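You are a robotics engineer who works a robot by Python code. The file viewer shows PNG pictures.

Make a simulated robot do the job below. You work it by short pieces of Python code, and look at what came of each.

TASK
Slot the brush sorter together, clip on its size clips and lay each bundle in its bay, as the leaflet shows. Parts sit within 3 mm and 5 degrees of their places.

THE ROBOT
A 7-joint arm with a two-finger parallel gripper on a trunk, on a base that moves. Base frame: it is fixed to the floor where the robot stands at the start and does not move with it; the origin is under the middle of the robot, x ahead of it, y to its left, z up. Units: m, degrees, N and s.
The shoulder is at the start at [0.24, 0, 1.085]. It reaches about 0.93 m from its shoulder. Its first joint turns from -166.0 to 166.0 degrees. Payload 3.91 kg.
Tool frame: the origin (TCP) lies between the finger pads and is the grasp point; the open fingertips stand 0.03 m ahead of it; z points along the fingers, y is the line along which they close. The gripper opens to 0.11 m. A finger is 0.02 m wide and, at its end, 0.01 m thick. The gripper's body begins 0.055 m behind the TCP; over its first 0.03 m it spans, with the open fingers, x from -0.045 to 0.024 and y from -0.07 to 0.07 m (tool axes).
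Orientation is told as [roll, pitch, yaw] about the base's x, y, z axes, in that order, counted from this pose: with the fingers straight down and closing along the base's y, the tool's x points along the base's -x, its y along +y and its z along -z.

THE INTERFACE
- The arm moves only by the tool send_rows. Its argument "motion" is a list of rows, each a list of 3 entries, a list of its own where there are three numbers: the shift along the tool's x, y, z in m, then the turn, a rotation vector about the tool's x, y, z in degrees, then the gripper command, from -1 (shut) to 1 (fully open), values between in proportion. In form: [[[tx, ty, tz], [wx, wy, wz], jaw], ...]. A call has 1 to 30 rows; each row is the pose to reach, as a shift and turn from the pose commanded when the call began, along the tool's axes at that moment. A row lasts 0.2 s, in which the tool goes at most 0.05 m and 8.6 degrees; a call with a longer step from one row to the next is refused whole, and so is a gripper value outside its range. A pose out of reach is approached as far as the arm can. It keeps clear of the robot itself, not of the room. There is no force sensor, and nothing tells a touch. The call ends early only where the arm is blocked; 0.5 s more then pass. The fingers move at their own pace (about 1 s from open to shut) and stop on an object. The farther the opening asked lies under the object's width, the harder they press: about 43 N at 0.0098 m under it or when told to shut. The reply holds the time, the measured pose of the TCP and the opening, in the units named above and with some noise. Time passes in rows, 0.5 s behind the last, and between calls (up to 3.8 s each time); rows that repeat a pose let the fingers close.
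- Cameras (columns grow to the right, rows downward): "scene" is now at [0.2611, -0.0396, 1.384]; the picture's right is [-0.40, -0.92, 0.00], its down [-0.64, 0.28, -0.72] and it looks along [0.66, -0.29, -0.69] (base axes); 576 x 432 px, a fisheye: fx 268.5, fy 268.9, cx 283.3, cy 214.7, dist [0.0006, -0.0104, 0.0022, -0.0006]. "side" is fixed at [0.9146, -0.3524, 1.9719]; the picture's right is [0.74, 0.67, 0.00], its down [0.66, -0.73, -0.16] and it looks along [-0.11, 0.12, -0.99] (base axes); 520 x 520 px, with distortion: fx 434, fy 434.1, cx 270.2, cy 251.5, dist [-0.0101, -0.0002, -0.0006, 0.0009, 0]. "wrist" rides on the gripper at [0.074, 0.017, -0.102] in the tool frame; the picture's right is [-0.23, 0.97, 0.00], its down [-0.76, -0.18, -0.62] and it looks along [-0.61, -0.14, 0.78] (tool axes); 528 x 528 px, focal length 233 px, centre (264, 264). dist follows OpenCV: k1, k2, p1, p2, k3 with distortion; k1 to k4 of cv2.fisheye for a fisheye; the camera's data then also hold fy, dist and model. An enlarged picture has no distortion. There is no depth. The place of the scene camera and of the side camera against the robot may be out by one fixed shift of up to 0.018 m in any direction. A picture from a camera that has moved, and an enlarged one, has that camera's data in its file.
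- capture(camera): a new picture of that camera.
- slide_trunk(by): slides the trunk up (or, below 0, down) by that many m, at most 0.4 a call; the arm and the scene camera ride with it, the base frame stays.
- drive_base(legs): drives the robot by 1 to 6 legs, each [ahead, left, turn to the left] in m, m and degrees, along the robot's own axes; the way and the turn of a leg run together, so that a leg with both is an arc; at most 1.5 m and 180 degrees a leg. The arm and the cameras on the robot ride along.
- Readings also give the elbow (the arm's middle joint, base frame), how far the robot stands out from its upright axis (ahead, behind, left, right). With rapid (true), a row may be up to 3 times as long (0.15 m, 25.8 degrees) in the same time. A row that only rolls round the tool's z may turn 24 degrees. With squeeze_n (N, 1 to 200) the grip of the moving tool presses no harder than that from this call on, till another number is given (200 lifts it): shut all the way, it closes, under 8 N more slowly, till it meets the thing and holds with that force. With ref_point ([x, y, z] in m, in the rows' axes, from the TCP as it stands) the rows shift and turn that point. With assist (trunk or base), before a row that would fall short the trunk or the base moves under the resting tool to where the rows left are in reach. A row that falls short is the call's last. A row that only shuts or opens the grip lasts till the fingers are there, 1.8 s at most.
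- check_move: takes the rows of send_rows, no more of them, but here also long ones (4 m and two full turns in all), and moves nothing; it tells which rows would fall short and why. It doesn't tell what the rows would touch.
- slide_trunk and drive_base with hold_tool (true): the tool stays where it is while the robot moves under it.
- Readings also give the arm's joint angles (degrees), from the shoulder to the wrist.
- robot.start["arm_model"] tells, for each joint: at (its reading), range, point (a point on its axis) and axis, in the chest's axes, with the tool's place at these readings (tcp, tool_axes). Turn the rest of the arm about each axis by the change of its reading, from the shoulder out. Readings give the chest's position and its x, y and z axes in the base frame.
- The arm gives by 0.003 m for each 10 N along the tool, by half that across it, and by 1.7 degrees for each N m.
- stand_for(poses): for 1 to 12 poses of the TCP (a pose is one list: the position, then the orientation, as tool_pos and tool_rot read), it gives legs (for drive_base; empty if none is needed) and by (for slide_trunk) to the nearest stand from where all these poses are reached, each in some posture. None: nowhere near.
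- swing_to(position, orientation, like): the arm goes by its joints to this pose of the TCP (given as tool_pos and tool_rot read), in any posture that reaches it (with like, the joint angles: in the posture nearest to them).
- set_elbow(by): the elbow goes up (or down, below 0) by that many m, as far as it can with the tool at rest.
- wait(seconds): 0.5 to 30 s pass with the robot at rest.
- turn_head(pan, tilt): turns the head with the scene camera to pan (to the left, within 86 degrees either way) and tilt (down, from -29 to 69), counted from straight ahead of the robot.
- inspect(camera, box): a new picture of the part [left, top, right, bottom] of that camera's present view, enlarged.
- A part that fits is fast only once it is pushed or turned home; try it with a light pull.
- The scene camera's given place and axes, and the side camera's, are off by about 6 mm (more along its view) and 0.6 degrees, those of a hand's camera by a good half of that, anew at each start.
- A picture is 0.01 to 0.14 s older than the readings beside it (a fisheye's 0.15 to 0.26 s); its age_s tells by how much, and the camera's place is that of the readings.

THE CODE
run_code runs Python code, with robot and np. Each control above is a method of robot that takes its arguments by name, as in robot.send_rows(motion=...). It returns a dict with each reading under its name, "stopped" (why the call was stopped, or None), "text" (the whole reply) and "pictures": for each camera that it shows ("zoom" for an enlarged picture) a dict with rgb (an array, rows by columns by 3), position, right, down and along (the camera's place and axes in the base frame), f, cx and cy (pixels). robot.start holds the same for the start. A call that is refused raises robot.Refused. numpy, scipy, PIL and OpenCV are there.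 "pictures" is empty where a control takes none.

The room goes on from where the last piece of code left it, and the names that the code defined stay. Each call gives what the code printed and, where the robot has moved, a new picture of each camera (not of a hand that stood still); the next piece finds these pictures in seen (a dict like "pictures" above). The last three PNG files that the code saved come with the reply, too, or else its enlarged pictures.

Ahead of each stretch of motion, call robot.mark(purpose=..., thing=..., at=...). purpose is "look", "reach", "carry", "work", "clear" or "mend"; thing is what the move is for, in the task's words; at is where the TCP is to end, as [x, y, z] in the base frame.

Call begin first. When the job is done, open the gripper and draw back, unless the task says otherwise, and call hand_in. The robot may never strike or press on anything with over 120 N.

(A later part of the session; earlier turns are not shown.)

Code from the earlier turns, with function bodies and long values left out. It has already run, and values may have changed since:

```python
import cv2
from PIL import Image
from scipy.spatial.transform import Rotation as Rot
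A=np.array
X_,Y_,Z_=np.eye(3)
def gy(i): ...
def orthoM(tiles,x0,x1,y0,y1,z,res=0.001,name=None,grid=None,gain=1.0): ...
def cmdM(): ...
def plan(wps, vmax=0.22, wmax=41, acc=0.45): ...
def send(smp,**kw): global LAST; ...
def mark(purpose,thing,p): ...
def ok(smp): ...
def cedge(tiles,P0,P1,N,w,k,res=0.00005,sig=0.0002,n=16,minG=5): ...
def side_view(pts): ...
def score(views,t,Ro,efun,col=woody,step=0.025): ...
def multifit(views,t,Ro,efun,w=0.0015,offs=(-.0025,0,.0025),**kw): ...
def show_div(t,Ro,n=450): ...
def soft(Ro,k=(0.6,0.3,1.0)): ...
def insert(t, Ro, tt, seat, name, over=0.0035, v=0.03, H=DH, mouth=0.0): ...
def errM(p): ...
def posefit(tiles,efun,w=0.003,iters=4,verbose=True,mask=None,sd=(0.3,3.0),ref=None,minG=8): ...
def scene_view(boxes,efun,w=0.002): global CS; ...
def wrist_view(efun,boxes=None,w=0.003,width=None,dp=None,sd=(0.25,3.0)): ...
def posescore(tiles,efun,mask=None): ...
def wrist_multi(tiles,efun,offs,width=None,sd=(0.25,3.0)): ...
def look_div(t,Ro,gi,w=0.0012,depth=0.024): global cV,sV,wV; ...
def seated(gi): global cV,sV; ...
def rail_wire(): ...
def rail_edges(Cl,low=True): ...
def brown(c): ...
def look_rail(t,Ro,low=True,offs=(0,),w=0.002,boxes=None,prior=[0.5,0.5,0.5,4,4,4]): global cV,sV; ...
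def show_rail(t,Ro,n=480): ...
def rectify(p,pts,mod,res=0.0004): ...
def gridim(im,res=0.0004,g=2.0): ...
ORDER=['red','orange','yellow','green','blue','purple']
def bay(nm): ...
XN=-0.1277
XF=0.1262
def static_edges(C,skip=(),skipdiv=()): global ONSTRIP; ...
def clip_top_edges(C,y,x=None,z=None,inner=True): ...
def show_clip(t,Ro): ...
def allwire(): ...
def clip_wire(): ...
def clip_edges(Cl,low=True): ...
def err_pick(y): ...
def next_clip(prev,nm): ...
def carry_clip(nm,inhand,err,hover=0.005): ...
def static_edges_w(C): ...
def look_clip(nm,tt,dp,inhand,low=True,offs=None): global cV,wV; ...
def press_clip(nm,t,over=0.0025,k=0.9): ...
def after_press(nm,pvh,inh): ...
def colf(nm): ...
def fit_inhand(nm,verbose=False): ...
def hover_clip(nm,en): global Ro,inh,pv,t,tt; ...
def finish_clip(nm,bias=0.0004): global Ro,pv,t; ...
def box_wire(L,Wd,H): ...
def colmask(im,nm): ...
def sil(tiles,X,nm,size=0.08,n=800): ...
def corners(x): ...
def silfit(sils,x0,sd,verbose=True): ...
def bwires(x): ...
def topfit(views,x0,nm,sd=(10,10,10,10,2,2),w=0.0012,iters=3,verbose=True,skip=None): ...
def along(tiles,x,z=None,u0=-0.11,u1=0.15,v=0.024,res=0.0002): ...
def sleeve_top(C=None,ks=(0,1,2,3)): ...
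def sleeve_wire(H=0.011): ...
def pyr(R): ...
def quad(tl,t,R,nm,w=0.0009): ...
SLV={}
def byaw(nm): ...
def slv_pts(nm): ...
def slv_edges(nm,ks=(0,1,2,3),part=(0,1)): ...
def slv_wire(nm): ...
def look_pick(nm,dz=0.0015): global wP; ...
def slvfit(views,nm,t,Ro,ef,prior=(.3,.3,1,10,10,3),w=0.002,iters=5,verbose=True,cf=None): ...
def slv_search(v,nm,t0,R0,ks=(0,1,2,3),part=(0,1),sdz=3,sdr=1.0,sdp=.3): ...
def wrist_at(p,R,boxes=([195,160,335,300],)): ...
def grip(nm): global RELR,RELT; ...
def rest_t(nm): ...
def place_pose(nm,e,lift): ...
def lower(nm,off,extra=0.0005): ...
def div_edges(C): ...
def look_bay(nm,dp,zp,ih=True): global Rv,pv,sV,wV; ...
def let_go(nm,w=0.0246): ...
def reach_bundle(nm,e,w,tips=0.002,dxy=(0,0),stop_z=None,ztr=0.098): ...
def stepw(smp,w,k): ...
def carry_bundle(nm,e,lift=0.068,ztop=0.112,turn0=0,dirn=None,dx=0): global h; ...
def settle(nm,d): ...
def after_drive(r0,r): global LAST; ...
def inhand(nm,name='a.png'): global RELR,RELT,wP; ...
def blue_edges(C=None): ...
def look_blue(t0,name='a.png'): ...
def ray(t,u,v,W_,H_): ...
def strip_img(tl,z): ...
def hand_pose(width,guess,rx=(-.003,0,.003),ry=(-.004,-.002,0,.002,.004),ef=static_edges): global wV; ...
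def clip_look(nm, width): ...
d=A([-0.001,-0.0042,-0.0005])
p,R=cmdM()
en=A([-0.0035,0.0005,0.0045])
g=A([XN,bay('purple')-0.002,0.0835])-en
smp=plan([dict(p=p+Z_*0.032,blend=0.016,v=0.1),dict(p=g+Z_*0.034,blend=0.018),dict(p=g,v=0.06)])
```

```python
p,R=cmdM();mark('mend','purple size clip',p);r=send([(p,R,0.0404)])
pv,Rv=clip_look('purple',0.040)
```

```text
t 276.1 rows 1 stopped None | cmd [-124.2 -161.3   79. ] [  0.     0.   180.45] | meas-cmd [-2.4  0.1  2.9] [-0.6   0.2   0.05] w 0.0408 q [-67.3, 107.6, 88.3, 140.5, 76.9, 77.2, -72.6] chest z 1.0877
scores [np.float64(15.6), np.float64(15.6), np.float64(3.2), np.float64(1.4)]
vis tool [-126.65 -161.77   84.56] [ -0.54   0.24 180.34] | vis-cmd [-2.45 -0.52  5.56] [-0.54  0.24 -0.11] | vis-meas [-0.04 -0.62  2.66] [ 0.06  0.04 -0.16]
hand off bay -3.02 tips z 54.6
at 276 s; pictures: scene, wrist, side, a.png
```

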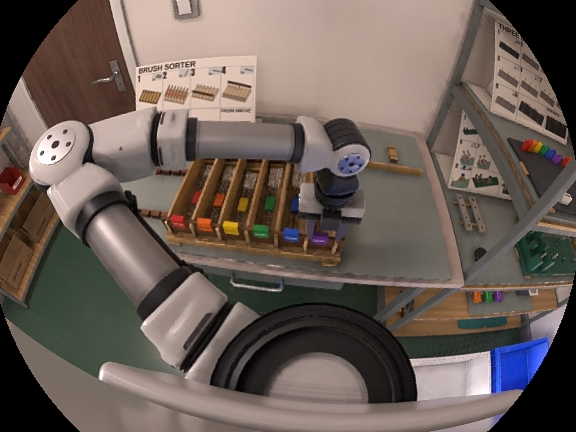

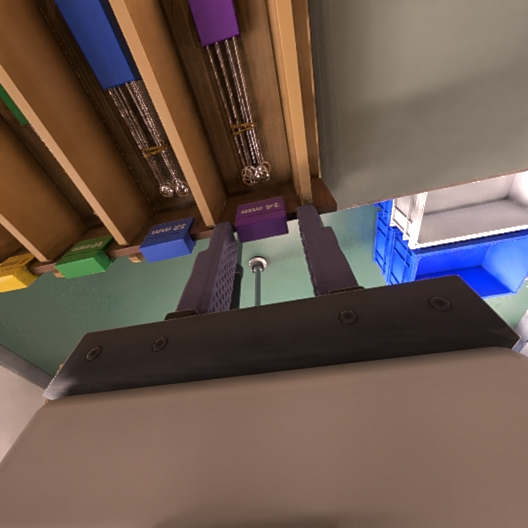

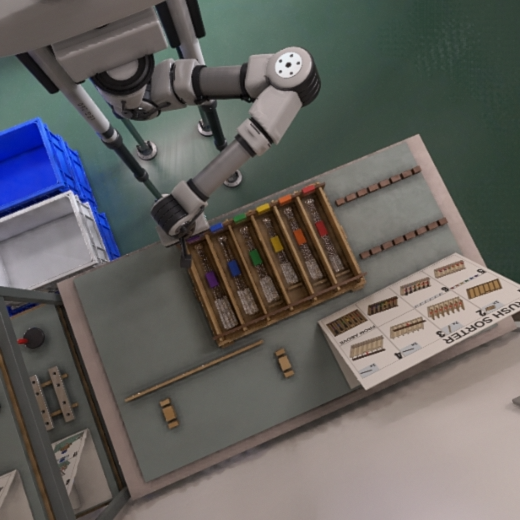

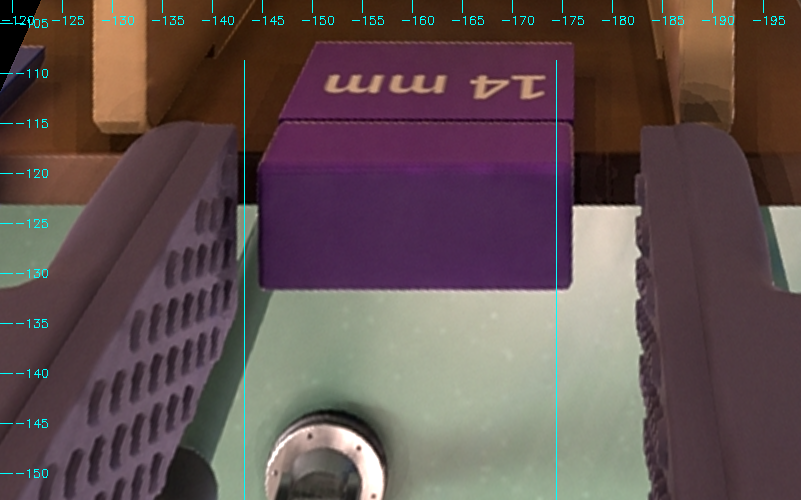

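```python
p,R=cmdM();end=p+[-0.02,0,0.15]
smp=plan([dict(p=p+Z_*0.05,blend=0.02,v=0.1),dict(p=end,v=0.2)]);smp=[(a,b,0.05 if i<3 else 0.11) for i,(a,b,c) in enumerate(smp)]
assert ok(smp)
mark('clear','purple size clip',end);send([(p,R,0.05)]);r=send(smp)
sE=side_view([[x,y,0.02] for x in(0.1,0.0,-0.11) for y in(0.16,0.055,-0.055,-0.16)])
Image.fromarray(orthoM(sE,-0.165,0.155,-0.23,0.23,0.008,res=0.0003,grid=0.02,gain=1.7)).save('a.png')
sC=side_view([[XN,bay(nm),0.055] for nm in ORDER]);sR=side_view([[XF,bay(nm),0.05] for nm in ORDER])
i2=orthoM(sR,XF-0.02,XF+0.02,-0.21,0.21,0.05,res=0.00025,gain=1.4).copy()
for i in range(7):
    for s in(-1,1): x=int(round((0.21-(gy(i)+s*0.003))/0.00025));cv2.line(i2,(x,130),(x,160),(255,255,255),1)
Image.fromarray(np.vstack([strip_img(sC,0.060),strip_img(sC,0.050),i2])).save('b.png')
for nm in ORDER:
    t0=rest_t(nm)+Z_*0.001;R0=Rot.from_euler('y',pyr(SLV[nm]['R'])[1],degrees=True).as_matrix()
    t_,R_=slvfit([sE],nm,t0,R0,slv_edges(nm),prior=[.1,.1,3,5,5,0.05],w=0.0025,verbose=False)
    y=bay(nm);s=1 if y>-0.06 else -1
    e=cedge(sC,A([XN-0.004,y+s*0.0156,0.060]),A([XN+0.004,y+s*0.0156,0.060]),Y_,0.0035,2)
    print(nm,'sleeve off',((t_-rest_t(nm))[:2]*1e3).round(1),'yaw',pyr(R_)[0],'| clip off y',round(np.mean([q[1] for q in e])*1e3,1))
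```

```text
t 276.9 rows 1 stopped None | cmd [-124.2 -161.3   79. ] [  0.     0.   180.45] | meas-cmd [-2.5  0.2  3. ] [-0.5   0.2   0.05] w 0.0497 q [-67.3, 107.6, 88.3, 140.5, 76.9, 77.2, -72.5] chest z 1.0877
t 278.8 rows 7 stopped None | cmd [-144.2 -161.3  229. ] [  0.     0.   180.45] | meas-cmd [-3.2  2.   4.9] [-0.5  -0.   -0.15] w 0.11 q [-71.7, 111.0, 61.1, 134.4, 54.9, 93.6, -70.0] chest z 1.089
red sleeve off [-0.7 -0.8] yaw -0.09 | clip off y 1.4
orange sleeve off [-1.2  0.3] yaw -0.17 | clip off y -0.8
yellow sleeve off [0.1 0.7] yaw 0.08 | clip off y 1.9
green sleeve off [-0.  -0.8] yaw 0.08 | clip off y 0.5
blue sleeve off [-0.6  0.4] yaw -0.07 | clip off y -0.1
purple sleeve off [-1.5 -0.2] yaw 0.5 | clip off y -1.7
at 279 s; pictures: scene, wrist, side, a.png, b.png
```

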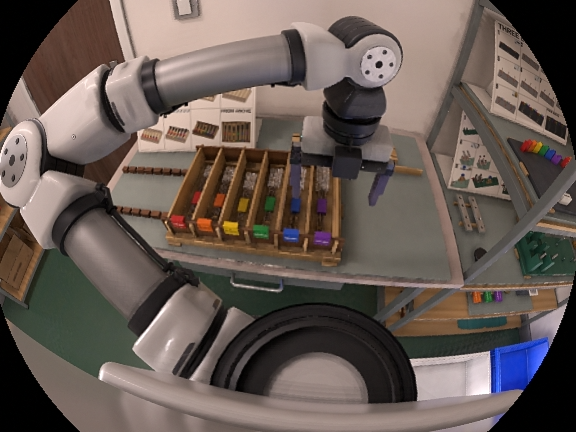

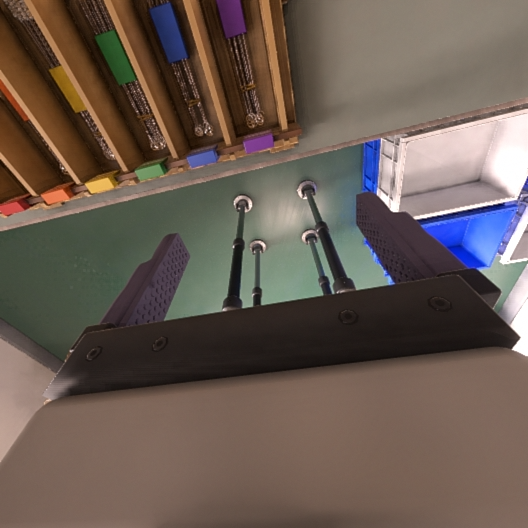

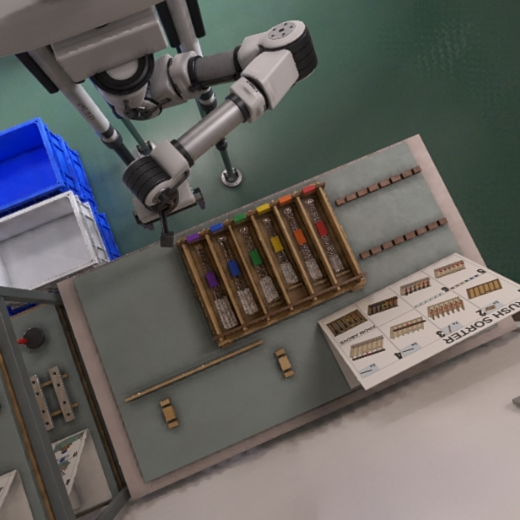

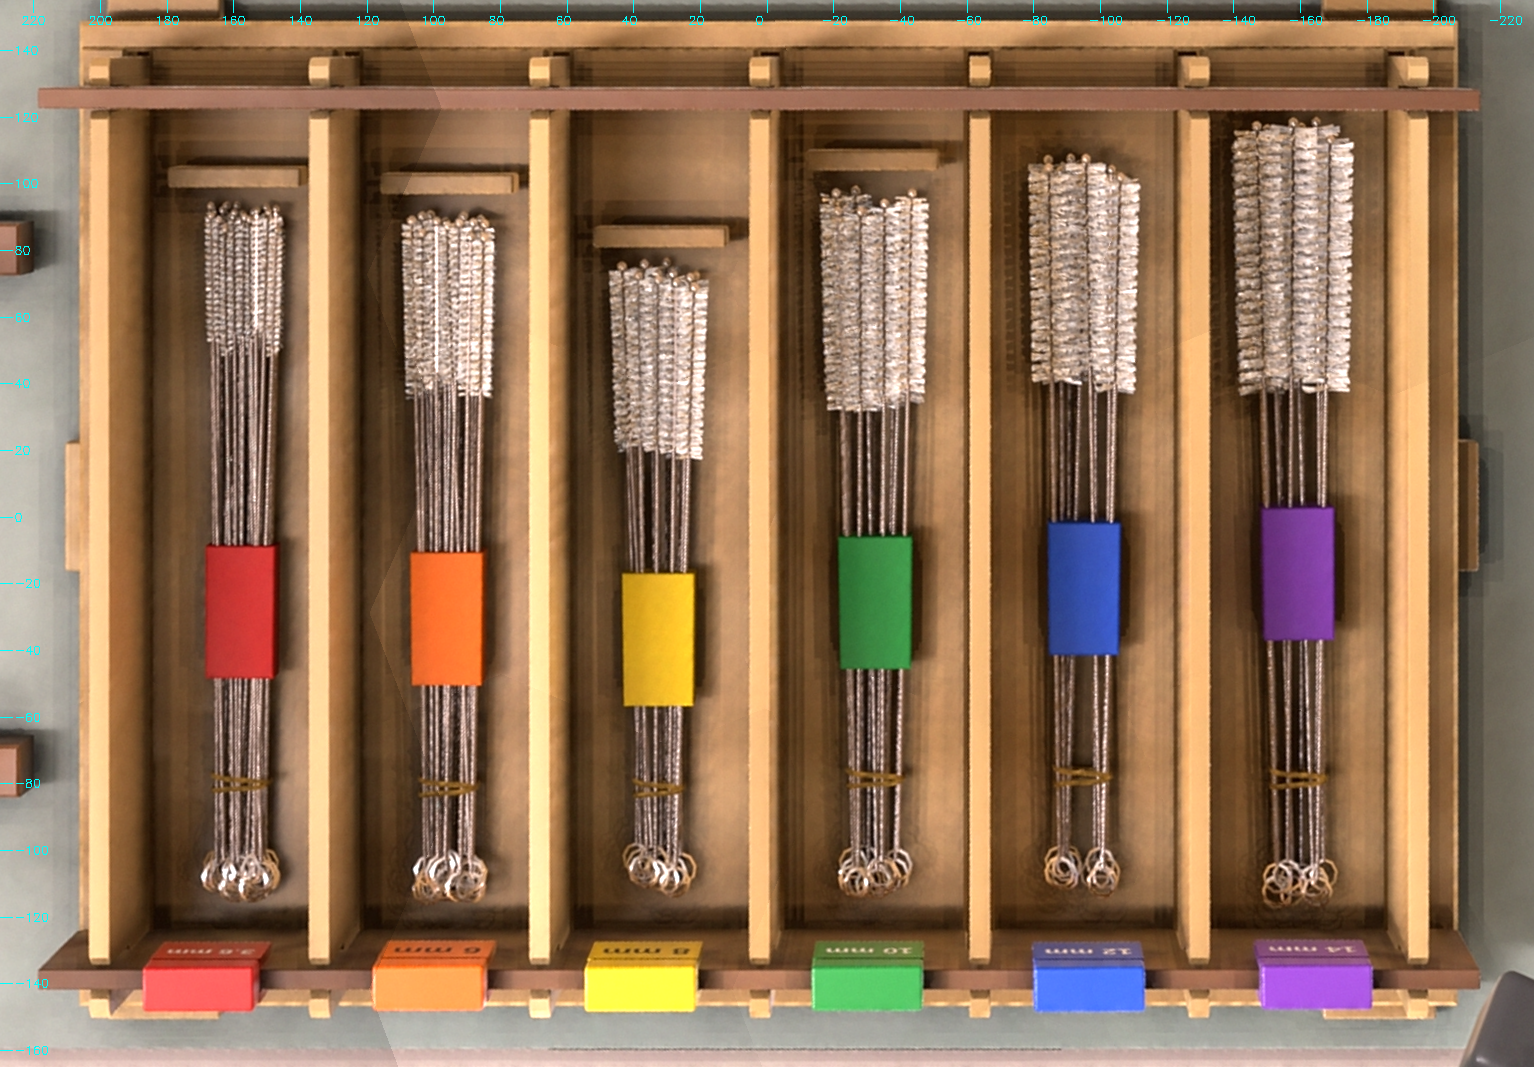

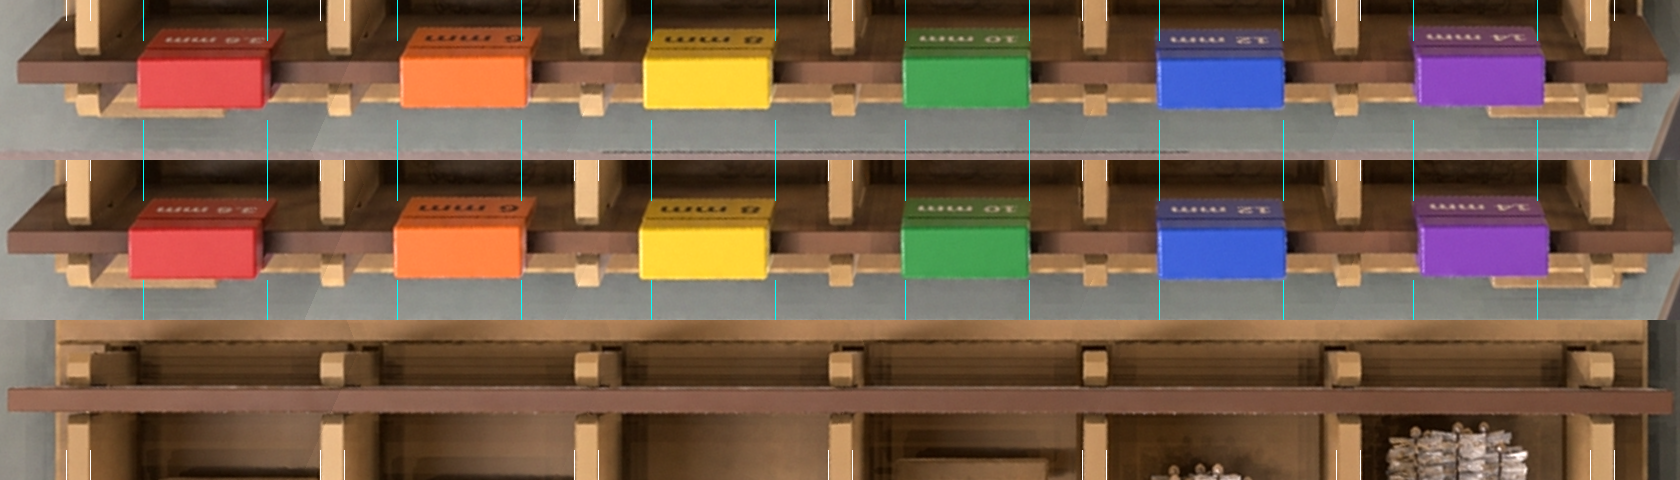

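Request:
hand_in()

```text
Handed in.
```

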